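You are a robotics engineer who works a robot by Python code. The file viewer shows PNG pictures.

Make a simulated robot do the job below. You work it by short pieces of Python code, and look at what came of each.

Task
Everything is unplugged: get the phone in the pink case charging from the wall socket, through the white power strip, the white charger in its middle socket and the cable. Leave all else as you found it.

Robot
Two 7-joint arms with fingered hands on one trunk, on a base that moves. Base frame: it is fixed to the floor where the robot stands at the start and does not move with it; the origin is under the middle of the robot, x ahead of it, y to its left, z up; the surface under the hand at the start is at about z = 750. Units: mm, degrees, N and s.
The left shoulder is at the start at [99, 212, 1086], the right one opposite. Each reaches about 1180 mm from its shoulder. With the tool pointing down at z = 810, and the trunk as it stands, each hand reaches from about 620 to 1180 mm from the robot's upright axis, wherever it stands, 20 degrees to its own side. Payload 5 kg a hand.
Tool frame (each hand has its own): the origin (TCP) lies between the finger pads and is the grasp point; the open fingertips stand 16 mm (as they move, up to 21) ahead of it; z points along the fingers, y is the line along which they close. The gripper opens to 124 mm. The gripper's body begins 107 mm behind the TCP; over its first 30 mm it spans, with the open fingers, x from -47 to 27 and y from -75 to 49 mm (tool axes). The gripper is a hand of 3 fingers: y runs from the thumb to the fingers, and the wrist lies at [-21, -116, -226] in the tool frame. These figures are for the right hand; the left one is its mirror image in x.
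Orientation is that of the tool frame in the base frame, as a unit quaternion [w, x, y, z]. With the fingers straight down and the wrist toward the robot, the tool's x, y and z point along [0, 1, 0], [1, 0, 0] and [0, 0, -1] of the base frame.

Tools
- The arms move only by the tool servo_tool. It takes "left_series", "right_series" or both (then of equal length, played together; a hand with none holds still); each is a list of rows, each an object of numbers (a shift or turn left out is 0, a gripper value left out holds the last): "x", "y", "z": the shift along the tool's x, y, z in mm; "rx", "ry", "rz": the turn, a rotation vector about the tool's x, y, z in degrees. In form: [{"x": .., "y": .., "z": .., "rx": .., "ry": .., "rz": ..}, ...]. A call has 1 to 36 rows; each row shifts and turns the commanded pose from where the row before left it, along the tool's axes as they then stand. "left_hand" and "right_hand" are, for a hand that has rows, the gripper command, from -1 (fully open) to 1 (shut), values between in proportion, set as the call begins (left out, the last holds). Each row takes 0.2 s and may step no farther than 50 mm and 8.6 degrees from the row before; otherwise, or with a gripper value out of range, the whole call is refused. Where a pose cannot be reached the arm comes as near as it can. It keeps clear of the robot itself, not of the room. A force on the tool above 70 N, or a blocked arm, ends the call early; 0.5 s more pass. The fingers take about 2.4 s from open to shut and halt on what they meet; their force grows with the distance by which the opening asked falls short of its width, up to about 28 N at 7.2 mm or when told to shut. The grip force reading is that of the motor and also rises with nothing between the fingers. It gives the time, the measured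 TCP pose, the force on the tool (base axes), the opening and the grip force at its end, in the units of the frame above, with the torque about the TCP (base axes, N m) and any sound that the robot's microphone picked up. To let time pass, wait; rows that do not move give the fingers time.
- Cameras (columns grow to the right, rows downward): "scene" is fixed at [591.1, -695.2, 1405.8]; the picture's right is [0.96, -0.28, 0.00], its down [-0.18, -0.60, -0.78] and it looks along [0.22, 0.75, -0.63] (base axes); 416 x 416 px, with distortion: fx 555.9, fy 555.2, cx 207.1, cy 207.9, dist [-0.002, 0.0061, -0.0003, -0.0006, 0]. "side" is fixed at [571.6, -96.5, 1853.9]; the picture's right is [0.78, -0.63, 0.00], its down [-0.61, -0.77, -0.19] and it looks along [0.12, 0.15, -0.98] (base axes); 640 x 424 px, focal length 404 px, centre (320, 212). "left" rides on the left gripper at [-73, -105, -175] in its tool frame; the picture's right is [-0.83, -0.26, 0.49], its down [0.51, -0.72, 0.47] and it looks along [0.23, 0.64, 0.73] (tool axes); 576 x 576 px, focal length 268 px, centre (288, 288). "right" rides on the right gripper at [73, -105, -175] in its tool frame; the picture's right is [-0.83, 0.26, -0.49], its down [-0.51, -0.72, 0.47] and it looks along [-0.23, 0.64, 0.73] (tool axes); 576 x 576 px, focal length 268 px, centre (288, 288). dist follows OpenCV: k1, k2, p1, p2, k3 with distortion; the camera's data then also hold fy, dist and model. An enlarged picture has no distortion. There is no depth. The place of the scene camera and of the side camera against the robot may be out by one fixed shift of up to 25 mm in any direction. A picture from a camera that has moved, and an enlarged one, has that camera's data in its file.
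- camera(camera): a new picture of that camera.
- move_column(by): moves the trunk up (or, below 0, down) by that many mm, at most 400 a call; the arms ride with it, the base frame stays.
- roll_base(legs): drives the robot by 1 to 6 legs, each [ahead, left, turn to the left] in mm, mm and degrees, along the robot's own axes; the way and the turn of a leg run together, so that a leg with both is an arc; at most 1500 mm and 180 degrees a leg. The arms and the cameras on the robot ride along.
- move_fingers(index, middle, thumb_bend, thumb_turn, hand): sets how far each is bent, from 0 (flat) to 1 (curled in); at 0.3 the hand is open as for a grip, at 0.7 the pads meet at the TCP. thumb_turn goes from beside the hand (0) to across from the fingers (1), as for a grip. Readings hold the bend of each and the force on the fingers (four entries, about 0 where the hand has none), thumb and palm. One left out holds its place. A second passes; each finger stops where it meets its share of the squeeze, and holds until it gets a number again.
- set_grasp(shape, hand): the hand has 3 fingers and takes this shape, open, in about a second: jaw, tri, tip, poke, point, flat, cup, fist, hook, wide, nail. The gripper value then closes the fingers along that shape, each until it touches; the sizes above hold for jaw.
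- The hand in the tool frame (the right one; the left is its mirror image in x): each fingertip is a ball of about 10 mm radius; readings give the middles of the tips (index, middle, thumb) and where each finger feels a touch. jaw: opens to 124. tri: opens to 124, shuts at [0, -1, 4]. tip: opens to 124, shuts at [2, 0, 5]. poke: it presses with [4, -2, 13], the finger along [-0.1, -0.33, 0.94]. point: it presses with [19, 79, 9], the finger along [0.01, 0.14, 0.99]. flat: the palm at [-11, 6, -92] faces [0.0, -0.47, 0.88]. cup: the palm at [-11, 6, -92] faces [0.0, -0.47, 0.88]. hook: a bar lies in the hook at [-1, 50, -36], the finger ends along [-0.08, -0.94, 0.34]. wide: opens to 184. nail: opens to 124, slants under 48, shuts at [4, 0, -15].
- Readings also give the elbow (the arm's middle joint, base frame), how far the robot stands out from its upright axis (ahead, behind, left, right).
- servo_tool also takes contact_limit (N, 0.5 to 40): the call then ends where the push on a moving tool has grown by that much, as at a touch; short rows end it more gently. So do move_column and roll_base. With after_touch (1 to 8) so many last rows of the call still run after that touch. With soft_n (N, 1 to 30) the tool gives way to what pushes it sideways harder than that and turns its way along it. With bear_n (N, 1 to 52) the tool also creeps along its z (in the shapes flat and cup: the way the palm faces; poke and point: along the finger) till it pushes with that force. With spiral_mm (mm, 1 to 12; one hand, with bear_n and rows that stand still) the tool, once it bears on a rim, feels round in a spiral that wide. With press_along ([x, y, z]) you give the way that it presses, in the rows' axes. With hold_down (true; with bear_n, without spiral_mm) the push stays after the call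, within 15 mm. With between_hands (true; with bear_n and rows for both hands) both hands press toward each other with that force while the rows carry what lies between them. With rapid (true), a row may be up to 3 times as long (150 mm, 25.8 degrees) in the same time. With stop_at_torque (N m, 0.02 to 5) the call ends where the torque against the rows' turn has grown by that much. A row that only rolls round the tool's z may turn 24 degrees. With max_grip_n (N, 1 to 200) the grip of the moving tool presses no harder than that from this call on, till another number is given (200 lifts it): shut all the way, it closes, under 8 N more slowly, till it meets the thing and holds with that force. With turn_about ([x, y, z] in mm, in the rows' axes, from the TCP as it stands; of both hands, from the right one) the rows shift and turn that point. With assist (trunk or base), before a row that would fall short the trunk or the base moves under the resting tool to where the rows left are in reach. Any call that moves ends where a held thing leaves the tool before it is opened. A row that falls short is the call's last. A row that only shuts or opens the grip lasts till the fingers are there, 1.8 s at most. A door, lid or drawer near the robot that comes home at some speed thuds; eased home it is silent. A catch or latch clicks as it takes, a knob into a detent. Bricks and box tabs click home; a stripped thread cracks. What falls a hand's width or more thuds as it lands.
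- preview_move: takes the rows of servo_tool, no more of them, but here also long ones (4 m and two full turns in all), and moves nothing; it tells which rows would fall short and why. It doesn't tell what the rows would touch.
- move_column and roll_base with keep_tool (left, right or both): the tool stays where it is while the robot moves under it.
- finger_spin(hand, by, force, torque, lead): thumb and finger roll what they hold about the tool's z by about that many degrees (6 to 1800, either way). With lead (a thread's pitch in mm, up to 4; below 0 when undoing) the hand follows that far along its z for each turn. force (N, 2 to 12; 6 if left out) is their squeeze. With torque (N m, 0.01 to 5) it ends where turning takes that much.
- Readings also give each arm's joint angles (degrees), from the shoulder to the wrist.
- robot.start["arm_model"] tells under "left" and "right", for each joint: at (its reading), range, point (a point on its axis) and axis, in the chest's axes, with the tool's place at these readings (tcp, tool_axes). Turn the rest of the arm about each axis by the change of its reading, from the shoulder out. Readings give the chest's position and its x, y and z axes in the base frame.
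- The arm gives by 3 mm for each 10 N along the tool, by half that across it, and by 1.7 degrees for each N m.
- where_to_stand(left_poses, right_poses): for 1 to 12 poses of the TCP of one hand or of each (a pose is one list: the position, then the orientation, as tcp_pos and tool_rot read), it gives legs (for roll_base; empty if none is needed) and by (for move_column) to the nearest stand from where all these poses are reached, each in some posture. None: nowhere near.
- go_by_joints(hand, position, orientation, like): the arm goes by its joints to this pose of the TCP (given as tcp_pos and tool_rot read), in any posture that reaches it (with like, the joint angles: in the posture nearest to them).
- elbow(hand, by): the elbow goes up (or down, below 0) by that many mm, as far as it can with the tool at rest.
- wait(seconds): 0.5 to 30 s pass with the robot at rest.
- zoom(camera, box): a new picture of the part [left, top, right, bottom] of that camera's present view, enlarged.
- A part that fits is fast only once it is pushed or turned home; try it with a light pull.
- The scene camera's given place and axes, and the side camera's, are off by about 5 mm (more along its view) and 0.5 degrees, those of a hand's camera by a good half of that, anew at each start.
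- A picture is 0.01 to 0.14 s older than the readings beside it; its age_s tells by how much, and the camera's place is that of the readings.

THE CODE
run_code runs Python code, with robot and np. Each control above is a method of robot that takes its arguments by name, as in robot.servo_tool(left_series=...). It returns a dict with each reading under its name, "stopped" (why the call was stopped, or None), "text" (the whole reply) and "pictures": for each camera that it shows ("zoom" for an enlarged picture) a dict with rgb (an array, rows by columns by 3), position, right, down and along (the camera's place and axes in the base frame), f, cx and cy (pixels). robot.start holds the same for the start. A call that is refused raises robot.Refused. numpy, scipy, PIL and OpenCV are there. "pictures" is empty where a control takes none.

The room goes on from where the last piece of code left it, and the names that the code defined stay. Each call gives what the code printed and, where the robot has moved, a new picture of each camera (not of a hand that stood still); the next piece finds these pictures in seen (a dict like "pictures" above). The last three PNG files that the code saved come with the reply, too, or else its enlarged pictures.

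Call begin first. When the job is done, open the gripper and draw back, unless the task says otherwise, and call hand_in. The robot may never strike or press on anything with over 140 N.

Request:
begin()

```text
The code runs in /workdir/runs/start0.
clock: 0.0
left_tcp_pos: [746.0, 276.3, 979.2]
left_tool_rot: [-0.001, 0.707, 0.707, -0.001]
left_ft_force: [-0.4, 0.4, -0.5]
left_moment: [-0.02, -0.03, -0.02]
left_width: 123.5
left_gripper_force: 0.1
left_shape: jaw
left_bend: [0.3, 0.3, 0.3, 0.97]
left_finger forces: [0.1, 0.0, 0.0, 0.0, 0.1, 0.0]
left_fingertips: [[-9.1, 70.7, 3.8], [15.7, 71.1, 5.6], [0.2, -71.8, 3.1]]
left_joint angles: [85.4, 33.2, -13.9, 115.7, 39.1, -115.1, 27.6]
left_elbow: [426.7, 468.2, 849.4]
right_tcp_pos: [588.4, -366.5, 927.3]
right_tool_rot: [0.0, 0.707, 0.707, 0.0]
right_ft_force: [-0.1, 0.9, -0.4]
right_moment: [-0.08, -0.01, 0.0]
right_width: 123.5
right_gripper_force: 0.1
right_shape: jaw
right_bend: [0.3, 0.3, 0.3, 0.97]
right_finger forces: [0.0, 0.0, 0.0, 0.0, 0.1, 0.1]
right_fingertips: [[8.8, 71.1, 4.5], [-15.7, 71.5, 4.7], [-0.2, -72.4, 2.0]]
right_joint angles: [62.3, 81.3, -11.9, 135.2, 67.5, -80.4, 47.2]
right_elbow: [164.3, -686.2, 1030.0]
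trunk travel left (down, up): [-275.0, 288.0]
robot x, y, heading: [-1.5, -0.4, -0.1]
stands out: [842.0, 297.0, 558.0, 772.0]
chest position: [83.4, 1.1, 1097.7]
chest axes: [[0.8074, 0.0, -0.59], [0.0, 1.0, 0.0], [0.59, 0.0, 0.8074]]
at 0 s; pictures: scene, right, left, side
```

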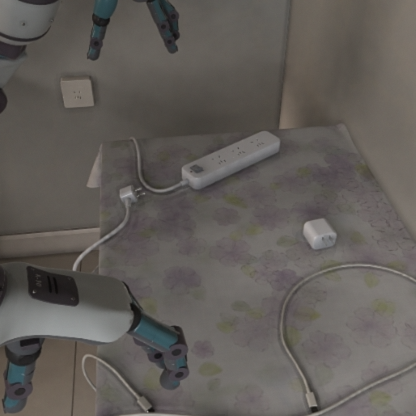

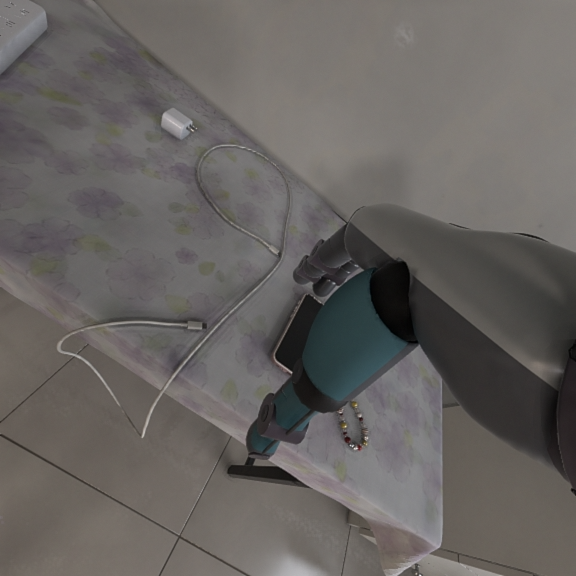

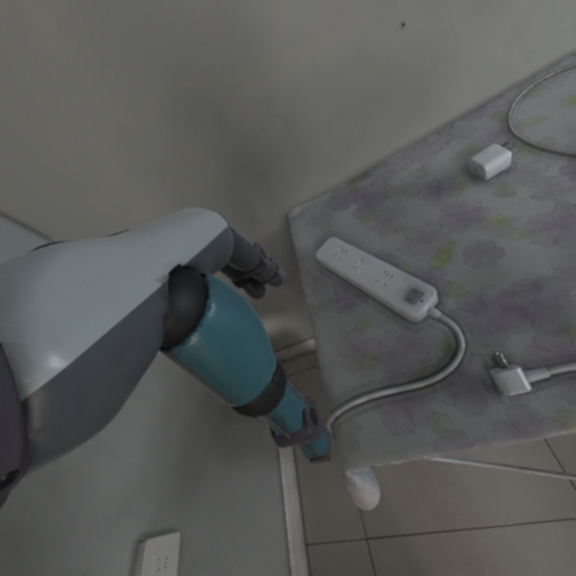

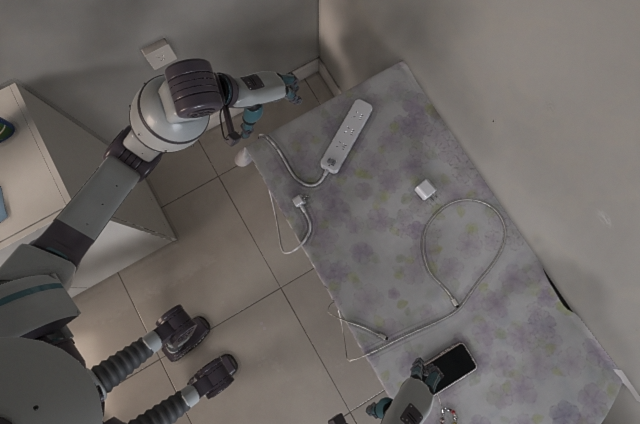

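```python
import json
print(robot.start.keys())
for k,v in robot.start['pictures'].items():
    print(k,{a:b for a,b in v.items() if a!='rgb'})
print(robot.start['arm_model'])
from PIL import Image
def save(p,name,scale=1):
    im=Image.fromarray(np.asarray(p['rgb']).astype(np.uint8))
    if scale!=1: im=im.resize((int(im.width*scale),int(im.height*scale)),Image.LANCZOS)
    im.save(name)
z1=robot.zoom(camera='scene',box=[45,60,115,130])
z2=robot.zoom(camera='scene',box=[100,160,170,230])
z3=robot.zoom(camera='scene',box=[170,100,290,220])
print({a:b for a,b in z1['pictures']['zoom'].items() if a!='rgb'}, z1['pictures']['zoom']['rgb'].shape)
```

```text
dict_keys(['stopped', 'text', 'clock', 'left_tcp_pos', 'left_tool_rot', 'left_ft_force', 'left_moment', 'left_width', 'left_gripper_force', 'left_shape', 'left_bend', 'left_finger forces', 'left_fingertips', 'left_joint angles', 'left_elbow', 'right_tcp_pos', 'right_tool_rot', 'right_ft_force', 'right_moment', 'right_width', 'right_gripper_force', 'right_shape', 'right_bend', 'right_finger forces', 'right_fingertips', 'right_joint angles', 'right_elbow', 'trunk travel left (down, up)', 'robot x, y, heading', 'stands out', 'chest position', 'chest axes', 'pictures', 'arm_model'])
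scene {'position': array([ 591.1, -695.2, 1405.8]), 'right': array([ 0.9598, -0.2806,  0.    ]), 'down': array([-0.1757, -0.6012, -0.7795]), 'along': array([ 0.2187,  0.7482, -0.6264]), 'f': 555.9, 'cx': 207.1, 'cy': 207.9, 'fy': 555.2, 'dist': array([-0.002 ,  0.0061, -0.0003, -0.0006,  0.    ]), 'model': 'radial', 'age_s': 0.102}
right {'position': array([ 484.5, -294.3, 1101.4]), 'right': array([ 0.262 , -0.8297,  0.493 ]), 'down': array([-0.7213, -0.5076, -0.4712]), 'along': array([ 0.6412, -0.2321, -0.7314]), 'f': 267.5, 'cx': 288.0, 'cy': 288.0, 'age_s': 0.038}
left {'position': array([ 642.7,  200.9, 1153.6]), 'right': array([-0.2629, -0.83  , -0.4918]), 'down': array([-0.7211,  0.5077, -0.4714]), 'along': array([ 0.6411,  0.2307, -0.732 ]), 'f': 267.5, 'cx': 288.0, 'cy': 288.0, 'age_s': 0.036}
side {'position': array([ 571.6,  -96.5, 1853.9]), 'right': array([ 0.7803, -0.6253,  0.    ]), 'down': array([-0.6139, -0.7661, -0.1901]), 'along': array([ 0.1189,  0.1484, -0.9818]), 'f': 403.7, 'cx': 320.0, 'cy': 212.0, 'age_s': 0.113}
{'left': {'at': [85.43, 33.25, -13.91, 115.67, 39.11, -115.11, 27.56], 'range': [[-66.0, 170.0], [-23.0, 147.0], [-147.0, 147.0], [2.0, 144.0], [-164.0, 164.0], [-115.0, 115.0], [-172.0, 172.0]], 'point': [[20.0, 127.9, 0.0], [20.0, 211.7, 0.0], [139.6, 290.4, -9.6], [426.3, 466.8, 2.5], [432.1, 422.2, 141.2], [380.1, 296.5, 408.9], [432.7, 296.5, 393.0]], 'axis': [[0.0, -1.0, 0.0], [0.0796, 0.0, 0.9968], [-0.8337, -0.5483, 0.0666], [0.5114, -0.8118, -0.282], [0.1731, 0.4187, -0.8915], [-0.1342, -0.8867, -0.4425], [-0.957, 0.0, 0.2902]], 'slides': [False, False, False, False, False, False, False], 'tcp': [606.6, 275.2, 295.1], 'tool_axes': [[-0.0002, 1.0, -0.0004], [0.8077, 0.0003, 0.5896], [0.5896, -0.0002, -0.8077]]}, 'right': {'at': [62.27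, 81.3, -11.93, 135.15, 67.46, -80.42, 47.17], 'range': [[-66.0, 170.0], [-23.0, 147.0], [-147.0, 147.0], [2.0, 144.0], [-164.0, 164.0], [-115.0, 115.0], [-172.0, 172.0]], 'point': [[20.0, -128.0, 0.0], [20.0, -211.7, 0.0], [39.2, -353.6, -10.1], [106.9, -683.5, -6.0], [176.5, -605.6, 95.7], [282.6, -388.5, 274.0], [335.3, -388.5, 258.1]], 'axis': [[0.0, -1.0, 0.0], [-0.4653, 0.0, -0.8852], [0.1339, -0.9885, -0.0704], [-0.7599, -0.148, 0.6329], [0.3536, 0.7229, 0.5936], [0.2124, -0.6801, 0.7017], [0.9571, -0.0001, -0.2898]], 'slides': [False, False, False, False, False, False, False], 'tcp': [509.2, -367.2, 160.2], 'tool_axes': [[0.0002, 1.0, 0.0004], [0.8074, -0.0004, 0.59], [0.59, 0.0002, -0.8074]]}}
{'position': array([ 591.1, -695.2, 1405.8]), 'right': array([ 0.9598, -0.2806,  0.    ]), 'down': array([-0.1757, -0.6012, -0.7795]), 'along': array([ 0.2187,  0.7482, -0.6264]), 'f': 3299.5, 'cx': 961.8, 'cy': 878.5, 'age_s': 0.102} (416, 416, 3)
at 0 s; pictures: 002_zoom.png, 003_zoom.png, 004_zoom.png
```

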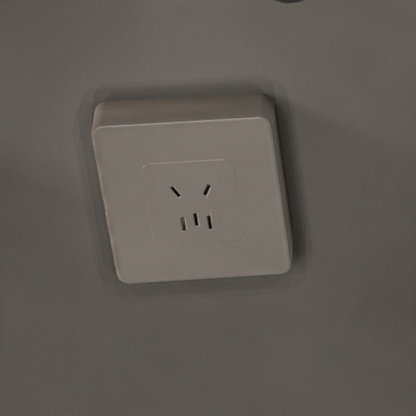

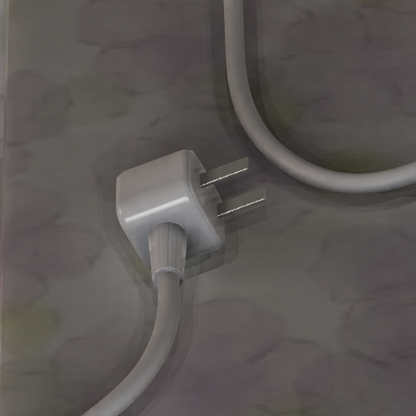

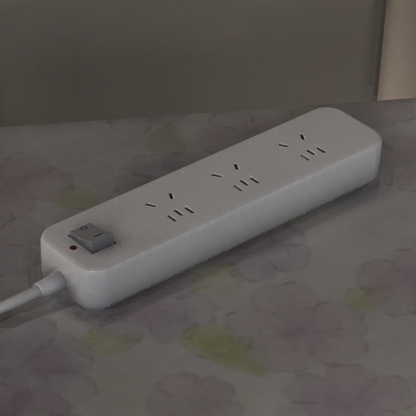

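```python
Z={}
def zoom(cam,box,name=None):
    z=robot.zoom(camera=cam,box=[int(b) for b in box])['pictures']['zoom']
    if name: Z[name]=z
    return z
Z['s_wall']=z1['pictures']['zoom'];Z['s_plug']=z2['pictures']['zoom'];Z['s_strip']=z3['pictures']['zoom']
zoom('left',[470,330,566,426],'l_plug')
zoom('left',[305,210,455,360],'l_strip')
zoom('side',[270,178,340,236],'t_plug')
```

```text
at 0 s; pictures: 005_zoom.png, 006_zoom.png, 007_zoom.png
```

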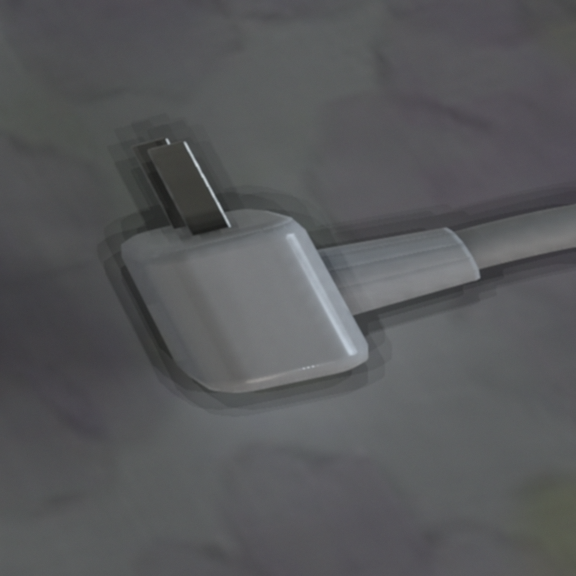

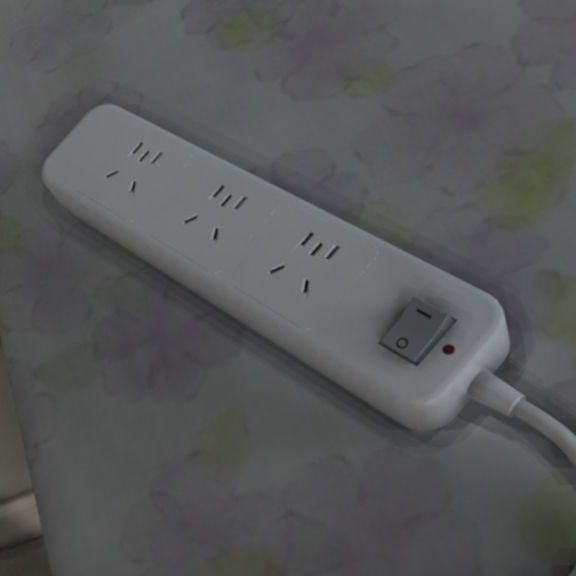

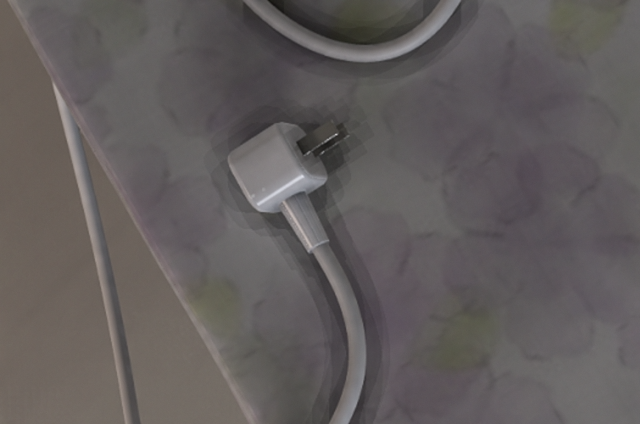

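```python
zoom('scene',[285,200,355,270],'s_chg')
zoom('right',[135,80,231,176],'r_chg')
zoom('left',[445,112,541,208],'l_chg')
```

```text
at 0 s; pictures: 008_zoom.png, 009_zoom.png, 010_zoom.png
```

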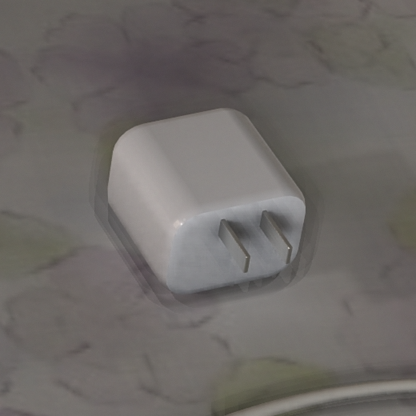

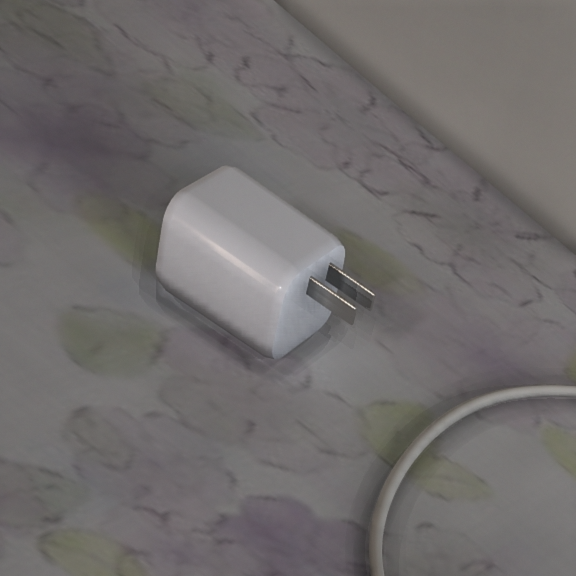

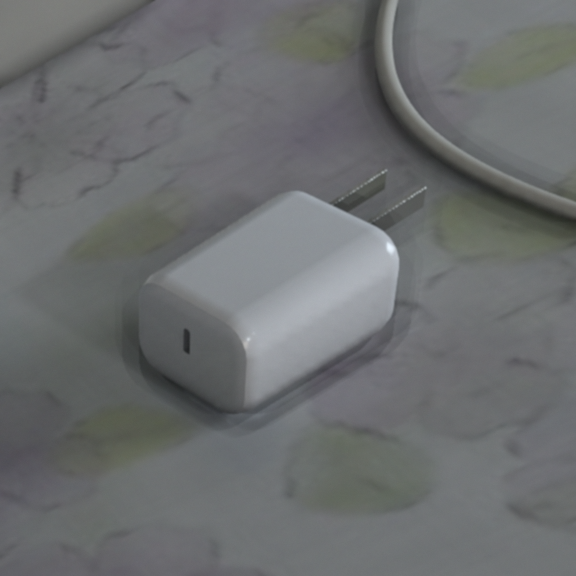

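```python
zoom('right',[150,280,246,376],'r_usbA')
zoom('right',[230,200,326,296],'r_usbC')
zoom('side',[370,280,530,424],'t_phone')
```

```text
at 0 s; pictures: 011_zoom.png, 012_zoom.png, 013_zoom.png
```

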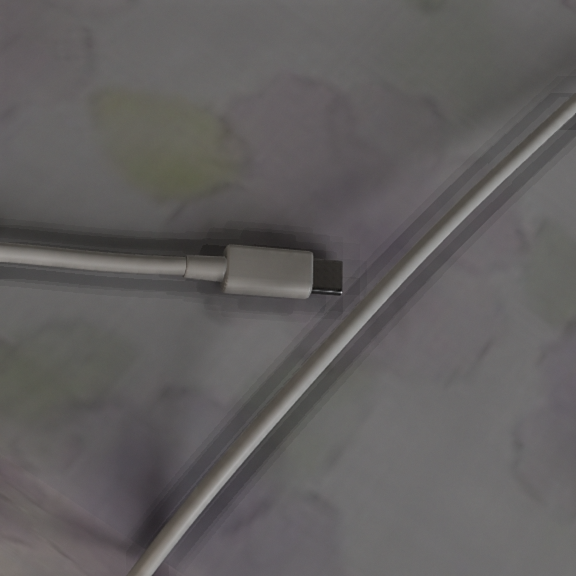

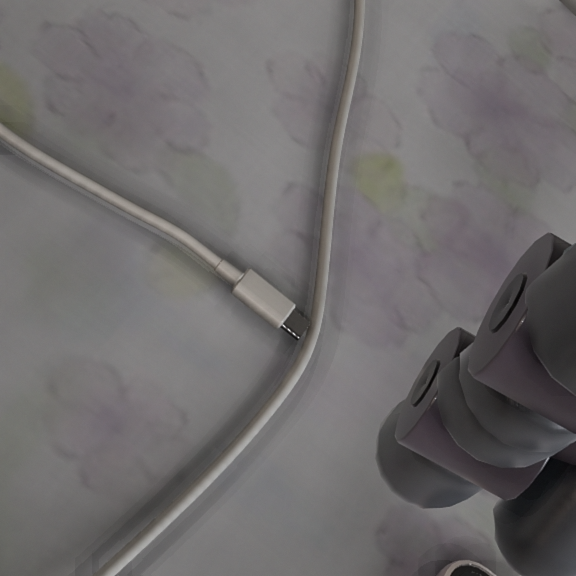

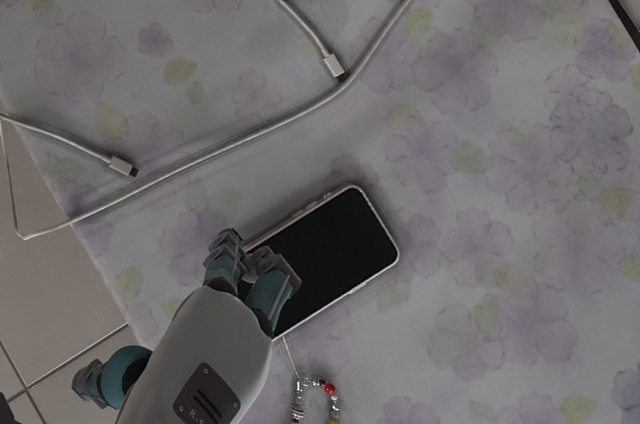

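```python
from scipy.spatial.transform import Rotation as Rot
import cv2
np.set_printoptions(precision=2,suppress=True,linewidth=160)
def ray(p,u,v):
    x=(u-p['cx'])/p['f']; y=(v-p['cy'])/p.get('fy',p['f'])
    d=np.array(p['along'])+x*np.array(p['right'])+y*np.array(p['down'])
    return np.array(p['position'],float),d/np.linalg.norm(d)
def proj(p,P):
    d=np.array(P,float)-p['position']
    z=d@p['along']
    return np.array([p['cx']+p['f']*(d@p['right'])/z,p['cy']+p.get('fy',p['f'])*(d@p['down'])/z]).T
def onz(p,u,v,z):
    o,d=ray(p,u,v); return o+d*(z-o[2])/d[2]
def onplane(p,u,v,P0,n):
    o,d=ray(p,u,v); n=np.array(n,float); return o+d*((np.array(P0)-o)@n)/(d@n)
def tri(*obs):
    A=np.zeros((3,3));b=np.zeros(3);rs=[]
    for p,u,v in obs:
        o,d=ray(p,u,v);M=np.eye(3)-np.outer(d,d);A+=M;b+=M@o;rs.append((o,M))
    P=np.linalg.solve(A,b)
    return P,np.array([np.linalg.norm(M@(P-o)) for o,M in rs])
S=robot.start['pictures']
print('chg pin tip1',tri((Z['r_chg'],356,309),(Z['l_chg'],426,187)))
print('chg pin tip2',tri((Z['r_chg'],375,295),(Z['l_chg'],387,170)))
print('chg pin tip1 scene',tri((Z['r_chg'],356,309),(Z['l_chg'],426,187),(Z['s_chg'],247,258)))
print('strip mid earth',tri((Z['l_strip'],228,198),(Z['s_strip'],243,183)))
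print('strip 1 earth',tri((Z['l_strip'],317,249),(Z['s_strip'],178,214)))
print('strip 3 earth',tri((Z['l_strip'],145,155),(Z['s_strip'],311,152)))
print('led',tri((Z['l_strip'],448,349),(Z['s_strip'],73,247)))
print('plug pin tip',tri((Z['l_plug'],186,142),(Z['s_plug'],248,169),(Z['t_plug'],343,130)))
print('wall',tri((S['left'],163,566),(Z['s_wall'],196,219),(S['side'],161,57)))
print('usbA',tri((Z['r_usbA'],342,276),(Z['t_phone'],137,172)))
print('usbC',tri((Z['r_usbC'],305,330),(Z['t_phone'],343,79)))
for uv in [(355,185),(400,258),(283,337)]: print('phone',onz(Z['t_phone'],*uv,760))
for uv in [(403,62),(243,150),(330,300),(385,395),(620,380),(545,272)]: print('table',onz(S['side'],*uv,750))
zoom('left',[115,500,205,576],'l_wall')
zoom('side',[130,25,200,85],'t_wall')
zoom('right',[255,280,395,460],'r_phone')
```

```text
chg pin tip1 (array([ 979.92, -112.8 ,  780.26]), array([0.59, 0.59]))
chg pin tip2 (array([ 992.56, -112.69,  780.24]), array([0.72, 0.72]))
chg pin tip1 scene (array([ 970.92, -108.82,  787.86]), array([7.46, 3.16, 6.04]))
strip mid earth (array([914.53, 176.77, 800.85]), array([0.31, 0.31]))
strip 1 earth (array([871.04, 159.89, 799.4 ]), array([1.27, 1.27]))
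strip 3 earth (array([962.11, 196.17, 800.14]), array([1.33, 1.33]))
led (array([807.31, 144.56, 800.45]), array([2.77, 2.77]))
plug pin tip (array([706.89, 115.44, 802.41]), array([7.88, 3.05, 5.22]))
wall (array([642.28, 819.15, 635.1 ]), array([15.  ,  6.54,  9.88]))
usbA (array([ 632.95, -304.72,  789.34]), array([7.42, 7.42]))
usbC (array([ 825.02, -358.79,  776.81]), array([5.03, 5.03]))
phone [ 775.23 -431.64  760.  ]
phone [ 764.51 -501.26  760.  ]
phone [ 641.73 -485.58  760.  ]
table [1186.37  272.4   750.  ]
table [646.17 350.02 750.  ]
table [ 576.36 -133.27  750.  ]
table [ 536.72 -406.14  750.  ]
table [1032.85 -757.32  750.  ]
table [1077.13 -439.64  750.  ]
at 0 s; pictures: 014_zoom.png, 015_zoom.png, 016_zoom.png
```

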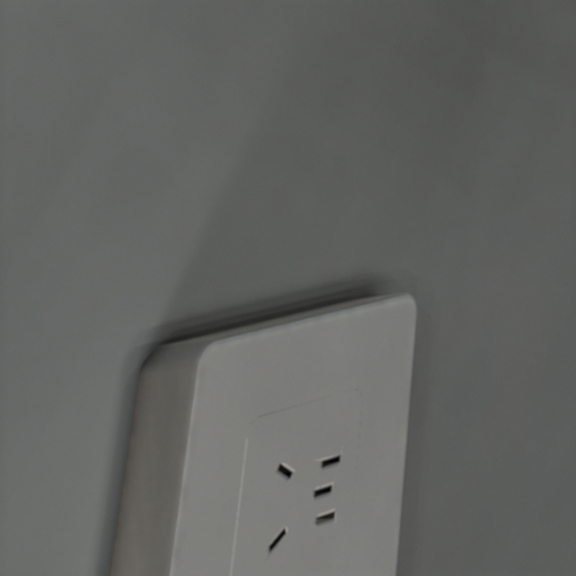

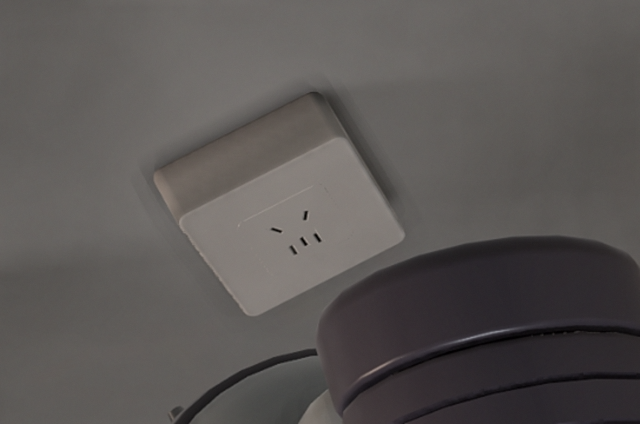

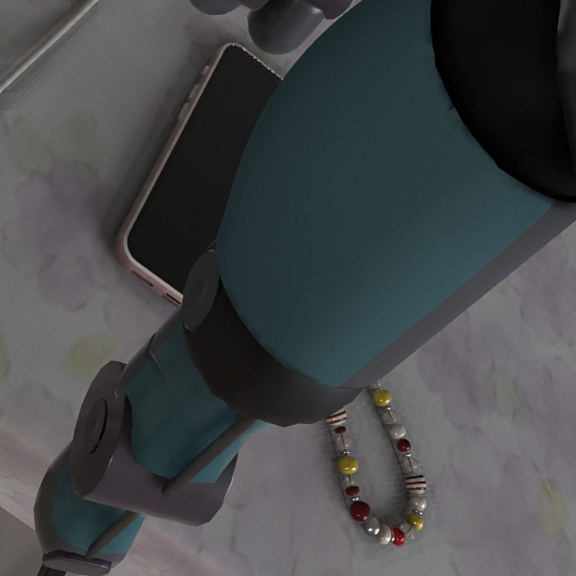

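```python
import time
st=dict(robot.start)
LOG=[]
def upd(r):
    global st
    for k,v in r.items():
        if k not in('pictures','text'): st[k]=v
    st['text']=r.get('text')
    return r
def q2R(q): return Rot.from_quat([q[1],q[2],q[3],q[0]]).as_matrix()
def R2q(R):
    q=Rot.from_matrix(R).as_quat(); return [float(q[3]),float(q[0]),float(q[1]),float(q[2])]
def pose(h): return np.array(st[h+'_tcp_pos'],float),q2R(st[h+'_tool_rot'])
def mkR(z,y):
    z=np.array(z,float);z/=np.linalg.norm(z);y=np.array(y,float);y=y-z*(y@z);y/=np.linalg.norm(y)
    return np.column_stack([np.cross(y,z),y,z])
def Rx(a): return Rot.from_euler('x',a,degrees=True).as_matrix()
def Ry(a): return Rot.from_euler('y',a,degrees=True).as_matrix()
def Rz(a): return Rot.from_euler('z',a,degrees=True).as_matrix()
def Rv(ax,a):
    ax=np.array(ax,float);return Rot.from_rotvec(ax/np.linalg.norm(ax)*np.radians(a)).as_matrix()
def rows_between(p0,R0,p1,R1,step=30,astep=6,nmin=1):
    p1=np.array(p1,float)
    rv=Rot.from_matrix(R0.T@R1).as_rotvec()
    n=max(nmin,int(np.ceil(np.linalg.norm(p1-p0)/step)),int(np.ceil(np.degrees(np.linalg.norm(rv))/astep)))
    rows=[];Rc=R0.copy();d=(p1-p0)/n;dr=Rot.from_rotvec(rv/n).as_matrix()
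    for i in range(n):
        t=Rc.T@d;a=np.degrees(rv/n)
        rows.append(dict(x=float(t[0]),y=float(t[1]),z=float(t[2]),rx=float(a[0]),ry=float(a[1]),rz=float(a[2])))
        Rc=Rc@dr
    return rows
def show(h=None):
    for k in ([h] if h else ['left','right']):
        p,R=pose(k)
        print(k,'p',p,'z',R[:,2],'y',R[:,1],'F',st[k+'_ft_force'],'M',st[k+'_moment'],'w',st[k+'_width'],'g',st[k+'_gripper_force'],'\n   j',st[k+'_joint angles'],'el',st[k+'_elbow'],'ff',st[k+'_finger forces'])
    if st.get('stopped'): print('STOPPED',st['stopped'])
def preview(h,p1,R1):
    p0,R0=pose(h)
    rows=rows_between(p0,R0,p1,R1,step=45,astep=8)
    if len(rows)>36: rows=rows_between(p0,R0,p1,R1,step=1e4,astep=1e3,nmin=36)
    r=robot.preview_move(**{h+'_series':rows}); return r['text']
def move(h,p1,R1=None,step=30,astep=6,grip=None,**kw):
    p0,R0=pose(h)
    if R1 is None: R1=R0
    rows=rows_between(p0,R0,p1,R1,step,astep)
    r=None
    while rows:
        a={h+'_series':rows[:36]};rows=rows[36:]
        if grip is not None: a[h+'_hand']=grip
        r=upd(robot.servo_tool(**a,**kw))
        if r['stopped']: print('STOPPED',r['stopped']);break
    p,R=pose(h)
    e=np.linalg.norm(p-p1);ea=np.degrees(np.linalg.norm(Rot.from_matrix(R.T@R1).as_rotvec()))
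    if e>3 or ea>1.5: print('MISS',h,round(e,1),round(ea,1))
    return r
def rel(h,d,step=10,**kw):
    p0,R0=pose(h); return move(h,p0+np.array(d,float),R0,step=step,**kw)
def snap(cam,name=None):
    r=robot.camera(camera=cam); p=r['pictures'][cam]
    if cam in('left','right'): p['tcp']=pose(cam)
    if name: Z[name]=p
    return p
print('wall',tri((Z['l_wall'],322,490),(Z['s_wall'],196,219),(Z['t_wall'],304,241)))
print('wall',tri((Z['s_wall'],196,219),(Z['t_wall'],304,241)))
print('wall',tri((Z['l_wall'],322,490),(Z['t_wall'],304,241)))
print('wall',tri((Z['l_wall'],322,490),(Z['s_wall'],196,219)))
save(S['side'],'a.png',2.4)
save(S['left'],'b.png',1.8)
save(S['right'],'c.png',1.8)
```

```text
wall (array([643.21, 803.24, 643.27]), array([16.43,  6.73, 10.77]))
wall (array([637.8 , 807.75, 648.01]), array([3.3, 3.3]))
wall (array([647.1 , 869.29, 567.62]), array([8.44, 8.44]))
wall (array([645.98, 742.5 , 680.57]), array([7.06, 7.06]))
at 0 s; pictures: a.png, b.png, c.png
```

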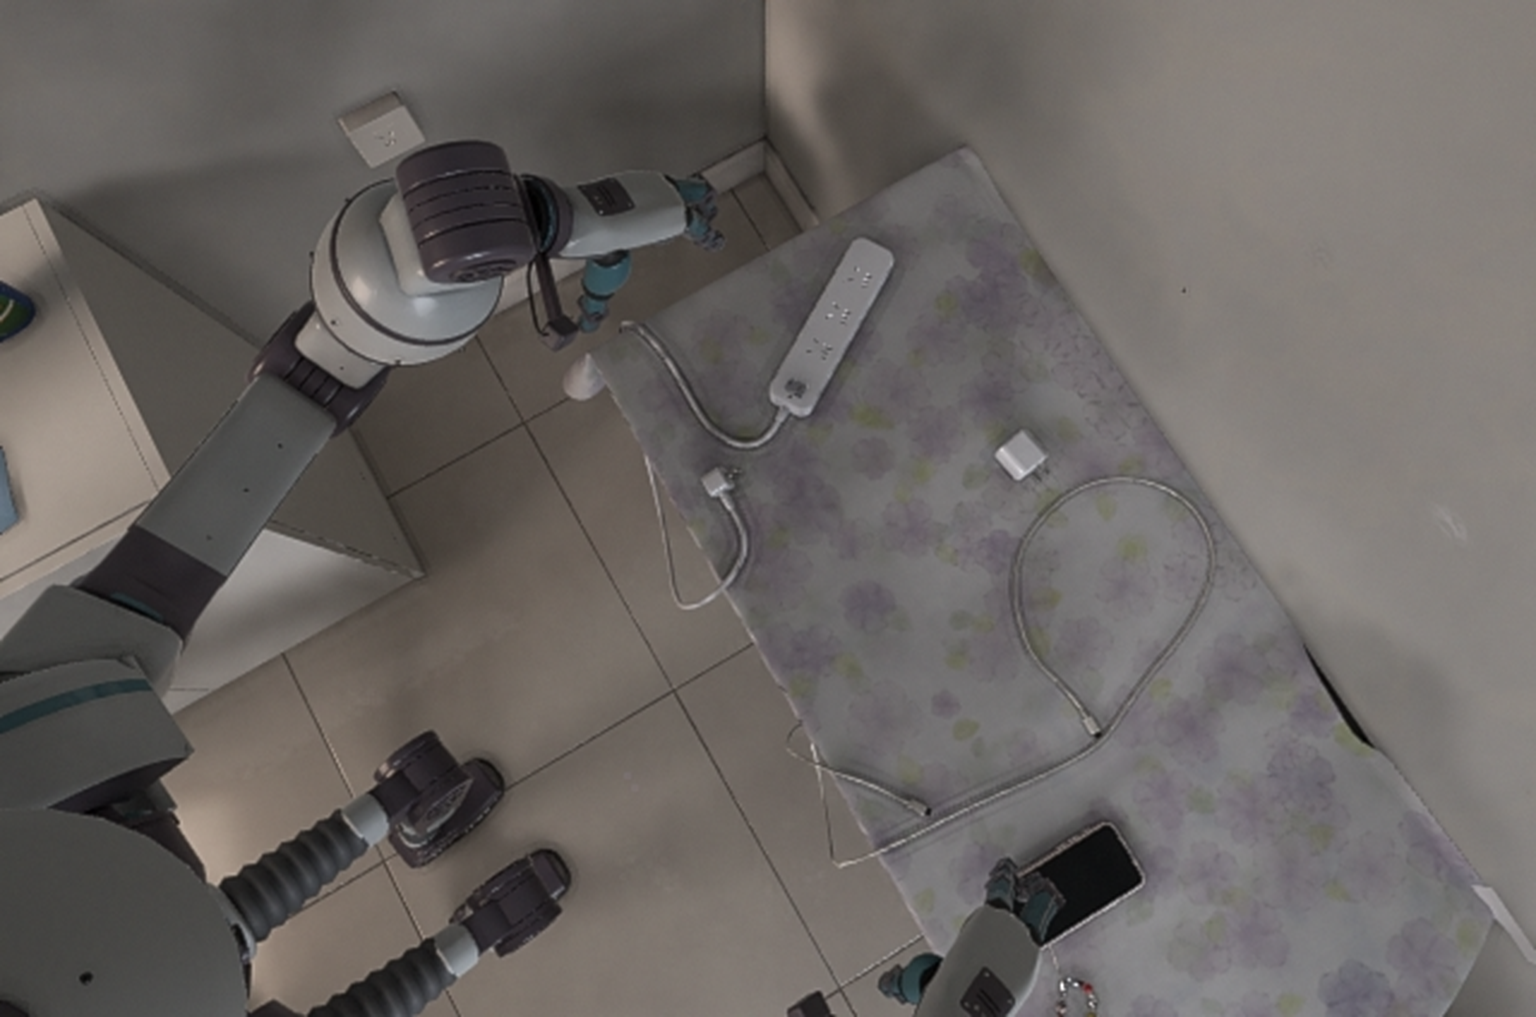

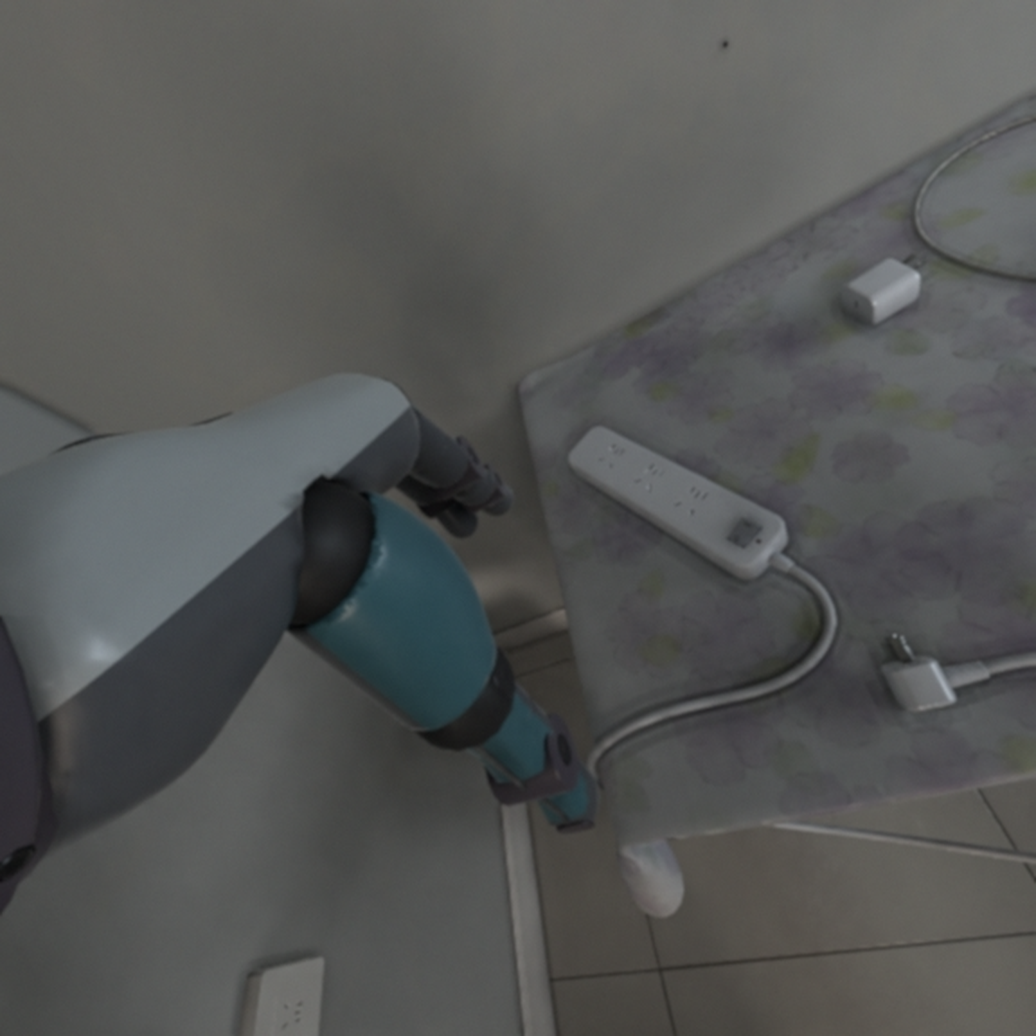

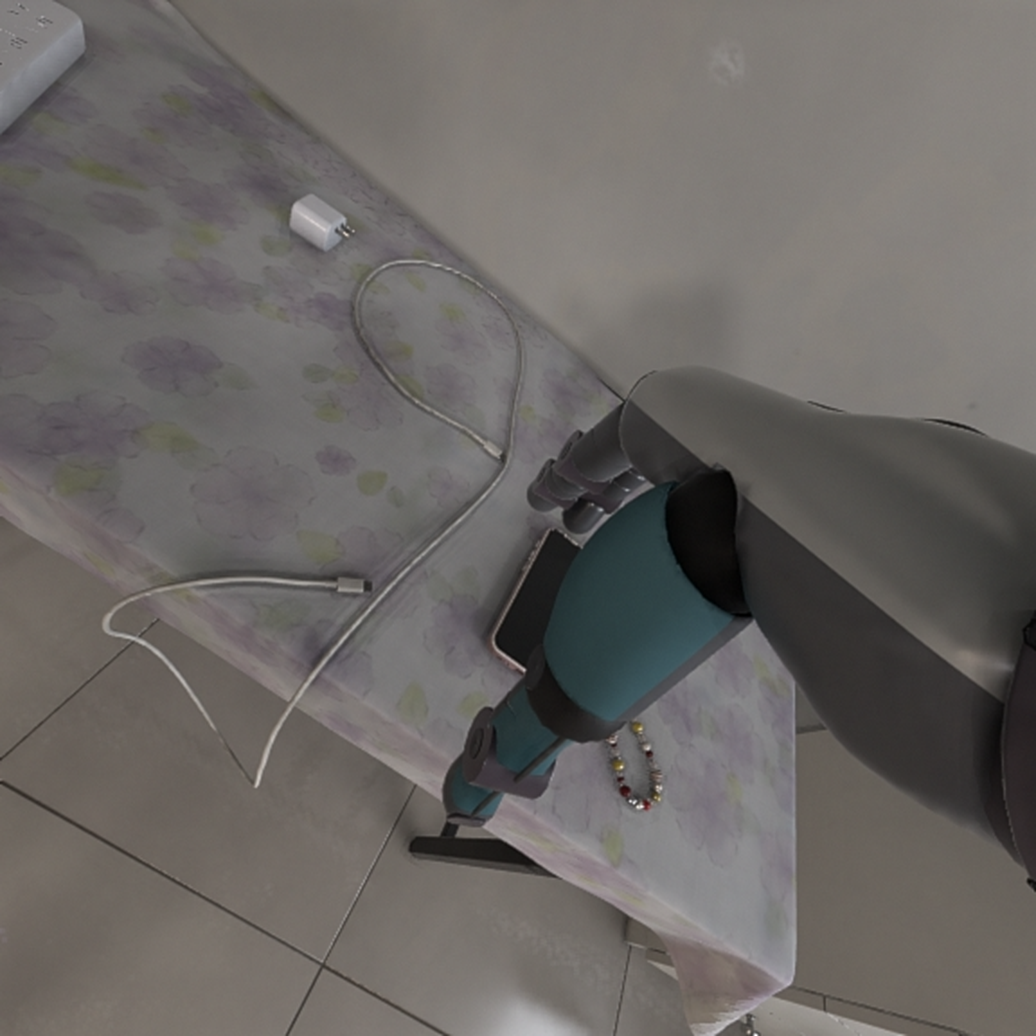

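```python
RD=mkR([0,0,-1],[1,0,0])
for uv in [(423/2.4,575/2.4),(765/2.4,170/2.4),(175/2.4,713/2.4),(500/2.4,315/2.4)]: print('floor',onz(S['side'],*uv,0))
for uv in [(298,450),(305,575)]: print('floorL',onz(S['left'],*uv,0))
for zt in (800,850,900,950):
    print(zt,[onz(S['side'],u/2.4,v/2.4,zt) for u,v in [(40,200),(170,480)]])
print(preview('right',[720,-300,900],RD))
print(preview('right',[720,-300,900],Rz(40)@RD))
print(preview('right',[720,-300,900],Rz(-40)@RD))
print(preview('left',[800,200,900],Rz(40)@RD))
print(preview('left',[800,200,900],Rz(-40)@RD))
def hires(cam,box=None,n=3):
    W,H={'left':(576,576),'right':(576,576),'scene':(416,416),'side':(640,424)}[cam]
    if box is None: box=[0,0,W,H]
    w=(box[2]-box[0])//n;h=(box[3]-box[1])//n
    T=[[zoom(cam,[box[0]+j*w,box[1]+i*h,box[0]+(j+1)*w,box[1]+(i+1)*h]) for j in range(n)] for i in range(n)]
    p=dict(T[0][0]);p['rgb']=np.vstack([np.hstack([t['rgb'] for t in r]) for r in T])
    if cam in('left','right'): p['tcp']=pose(cam)
    p['cam']=cam
    p['tiles']=[(t['f'],t['cx'],t['cy']) for r in T for t in r]
    return p
t=time.time();h=hires('right');print(time.time()-t,h['tiles'],h['rgb'].shape)
save(h,'a.png',0.6)
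```

```text
floor [197.21 497.46   0.  ]
floor [1242.32  750.58    0.  ]
floor [-313.86  574.13    0.  ]
floor [622.39 835.78   0.  ]
floorL [859.38 765.68   0.  ]
floorL [507.   857.84   0.  ]
800 [array([260.72, 890.13, 800.  ]), array([199.7 , 504.99, 800.  ])]
850 [array([275.47, 843.32, 850.  ]), array([217.35, 476.45, 850.  ])]
900 [array([290.21, 796.51, 900.  ]), array([234.99, 447.91, 900.  ])]
950 [array([304.96, 749.7 , 950.  ]), array([252.64, 419.38, 950.  ])]
every row is in reach
right fingertips at the last pose, as now bent (base frame): [[791.0, -292.0, 896.0], [792.0, -317.0, 895.0], [648.0, -301.0, 898.0]]
every row is in reach
right fingertips at the last pose, as now bent (base frame): [[769.0, -248.0, 896.0], [786.0, -267.0, 895.0], [665.0, -347.0, 898.0]]
every row is in reach
right fingertips at the last pose, as now bent (base frame): [[780.0, -340.0, 896.0], [765.0, -359.0, 895.0], [665.0, -254.0, 898.0]]
every row is in reach
left fingertips at the last pose, as now bent (base frame): [[861.0, 238.0, 895.0], [845.0, 257.0, 894.0], [746.0, 152.0, 897.0]]
every row is in reach
left fingertips at the last pose, as now bent (base frame): [[849.0, 146.0, 895.0], [865.0, 165.0, 894.0], [746.0, 245.0, 897.0]]
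9.711803913116455 [(802.6, 864.0, 864.0), (802.6, 288.0, 864.0), (802.6, -288.0, 864.0), (802.6, 864.0, 288.0), (802.6, 288.0, 288.0), (802.6, -288.0, 288.0), (802.6, 864.0, -288.0), (802.6, 288.0, -288.0), (802.6, -288.0, -288.0)] (1728, 1728, 3)
at 0 s; pictures: scene, side, a.png
```

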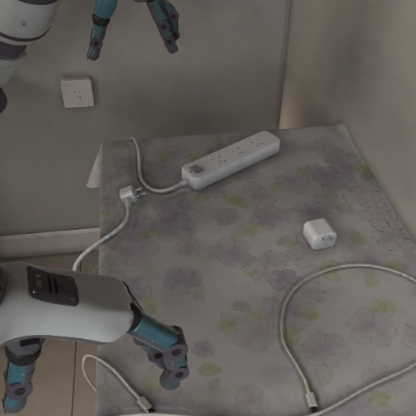

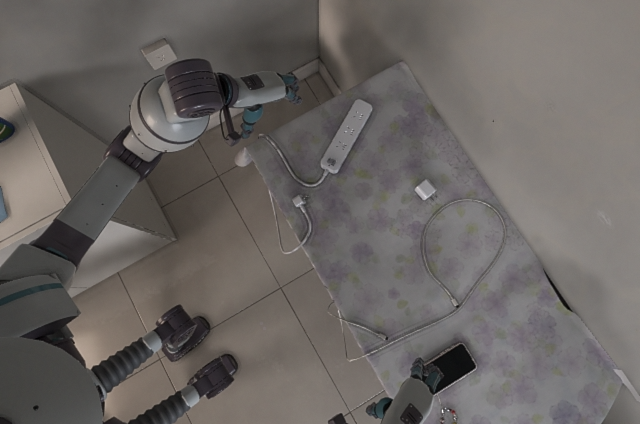

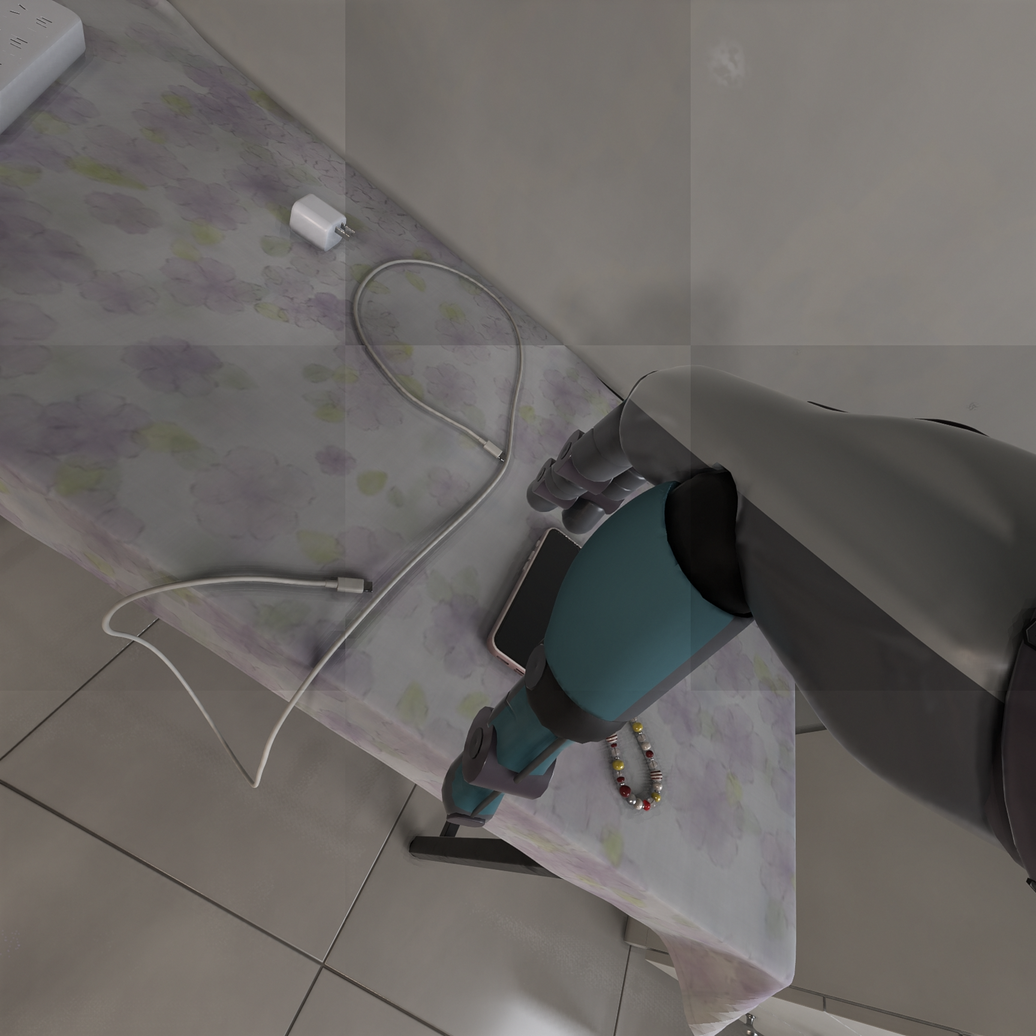

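```python
CAL=[h]
CAL.append(hires('left'))
for p,R in [([720,-400,900],RD),([760,-420,890],Rz(-45)@RD),([700,-560,890],Rz(-10)@Ry(20)@RD),([760,-350,900],Rz(45)@Ry(15)@RD),([820,-250,900],Rx(25)@RD),([760,-330,920],Rx(-20)@Ry(-10)@RD)]:
    t=preview('right',p,R)
    if not t.startswith('every'): print('skip',p,t[:300]);continue
    move('right',p,R,step=35,astep=7)
    upd(robot.wait(seconds=0.5))
    CAL.append(hires('right'));show('right')
print(st['text'])
ims=[cv2.resize(c['rgb'],(500,500),interpolation=cv2.INTER_AREA) for c in CAL[2:]]
while len(ims)<6: ims.append(ims[0]*0)
Image.fromarray(np.vstack([np.hstack(ims[:3]),np.hstack(ims[3:6])])).save('a.png')
```

```text
MISS right 3.0 0.5
right p [ 720.1 -397.9  897.7] z [-0. -0. -1.] y [ 1. -0. -0.] F [-0.7, 0.0, 0.3] M [-0.01, -0.01, 0.01] w 123.5 g 0.1 
   j [75.7, 63.9, -22.4, 116.1, 58.0, -85.6, 33.2] el [269.4, -634.6, 934.2] ff [0.0, 0.1, 0.0, 0.1, 0.0, 0.0]
right p [ 759.9 -422.7  891.9] z [ 0.  0. -1.] y [ 0.71 -0.71  0.  ] F [-0.6, 0.6, -0.3] M [0.02, 0.0, -0.02] w 123.5 g 0.0 
   j [84.7, 53.1, -30.6, 110.7, 34.1, -110.8, 68.4] el [346.6, -584.0, 909.2] ff [0.0, 0.0, 0.0, 0.1, 0.1, 0.1]
right p [ 700.  -558.6  888.5] z [-0.34  0.06 -0.94] y [ 0.93 -0.16 -0.34] F [0.0, 0.2, 0.6] M [0.01, -0.02, 0.02] w 123.5 g 0.0 
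   j [80.1, 65.9, -21.4, 95.0, 66.4, -99.9, 22.6] el [268.5, -639.5, 961.3] ff [0.0, 0.0, 0.0, 0.0, 0.0, 0.0]
right p [ 759.6 -352.   902.2] z [-0.18 -0.18 -0.97] y [ 0.68  0.68 -0.26] F [-0.7, 0.1, 0.8] M [0.0, 0.05, 0.01] w 123.5 g 0.0 
   j [91.4, 48.6, -30.0, 96.0, 73.6, -101.0, -13.9] el [388.1, -558.9, 925.5] ff [0.0, 0.0, 0.0, 0.1, 0.1, 0.0]
right p [ 820.6 -251.1  899.6] z [-0.    0.42 -0.91] y [ 1.  0. -0.] F [-0.4, -0.6, -1.4] M [0.0, 0.03, -0.01] w 123.5 g 0.0 
   j [80.2, 42.6, -20.6, 103.7, 59.4, -82.6, 38.9] el [374.9, -524.7, 848.5] ff [0.0, 0.0, 0.0, 0.0, 0.1, 0.0]
right p [ 760.1 -328.5  920.5] z [ 0.18 -0.33 -0.93] y [0.98 0.06 0.17] F [0.2, -0.1, 0.8] M [-0.02, -0.04, 0.01] w 123.5 g 0.1 
   j [86.2, 52.6, -35.7, 121.4, 32.0, -96.0, 31.1] el [354.8, -579.2, 908.2] ff [0.0, 0.0, 0.0, 0.0, 0.0, 0.0]
clock: 13.7
left_tcp_pos: [746.0, 276.3, 979.2]
left_tool_rot: [-0.001, 0.707, 0.707, -0.001]
left_ft_force: [1.6, 0.8, -0.8]
left_mean force: [0.09, -0.25, 0.09]
left_moment: [-0.01, 0.0, 0.02]
left_width: 123.5
left_gripper_force: 0.1
left_shape: jaw
left_bend: [0.3, 0.3, 0.3, 0.97]
left_finger forces: [0.1, 0.1, 0.0, 0.1, 0.0, 0.0]
left_fingertips: [[-9.1, 70.7, 3.8], [15.7, 71.1, 5.6], [0.2, -71.8, 3.1]]
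left_joint angles: [85.6, 33.2, -13.9, 115.7, 39.1, -115.2, 27.6]
left_elbow: [428.1, 464.3, 848.7]
right_tcp_pos: [760.1, -328.5, 920.5]
right_tool_rot: [0.182, 0.684, 0.704, -0.059]
right_ft_force: [0.2, -0.1, 0.8]
right_mean force: [-0.05, 0.09, 0.01]
right_moment: [-0.02, -0.04, 0.01]
right_width: 123.5
right_gripper_force: 0.1
right_shape: jaw
right_bend: [0.3, 0.3, 0.3, 0.97]
right_finger forces: [0.0, 0.0, 0.0, 0.0, 0.0, 0.0]
right_fingertips: [[8.8, 71.1, 4.5], [-15.7, 71.5, 4.7], [-0.2, -72.4, 2.0]]
right_joint angles: [86.2, 52.6, -35.7, 121.4, 32.0, -96.0, 31.1]
right_elbow: [354.8, -579.2, 908.2]
trunk travel left (down, up): [-275.0, 288.0]
robot x, y, heading: [-1.5, -0.4, -0.1]
stands out: [850.0, 297.0, 558.0, 675.0]
chest position: [83.6, 0.4, 1097.1]
chest axes: [[0.807, 0.0, -0.5906], [0.0, 1.0, 0.0], [0.5906, 0.0, 0.807]]
at 14 s; pictures: scene, right, side, a.png
```

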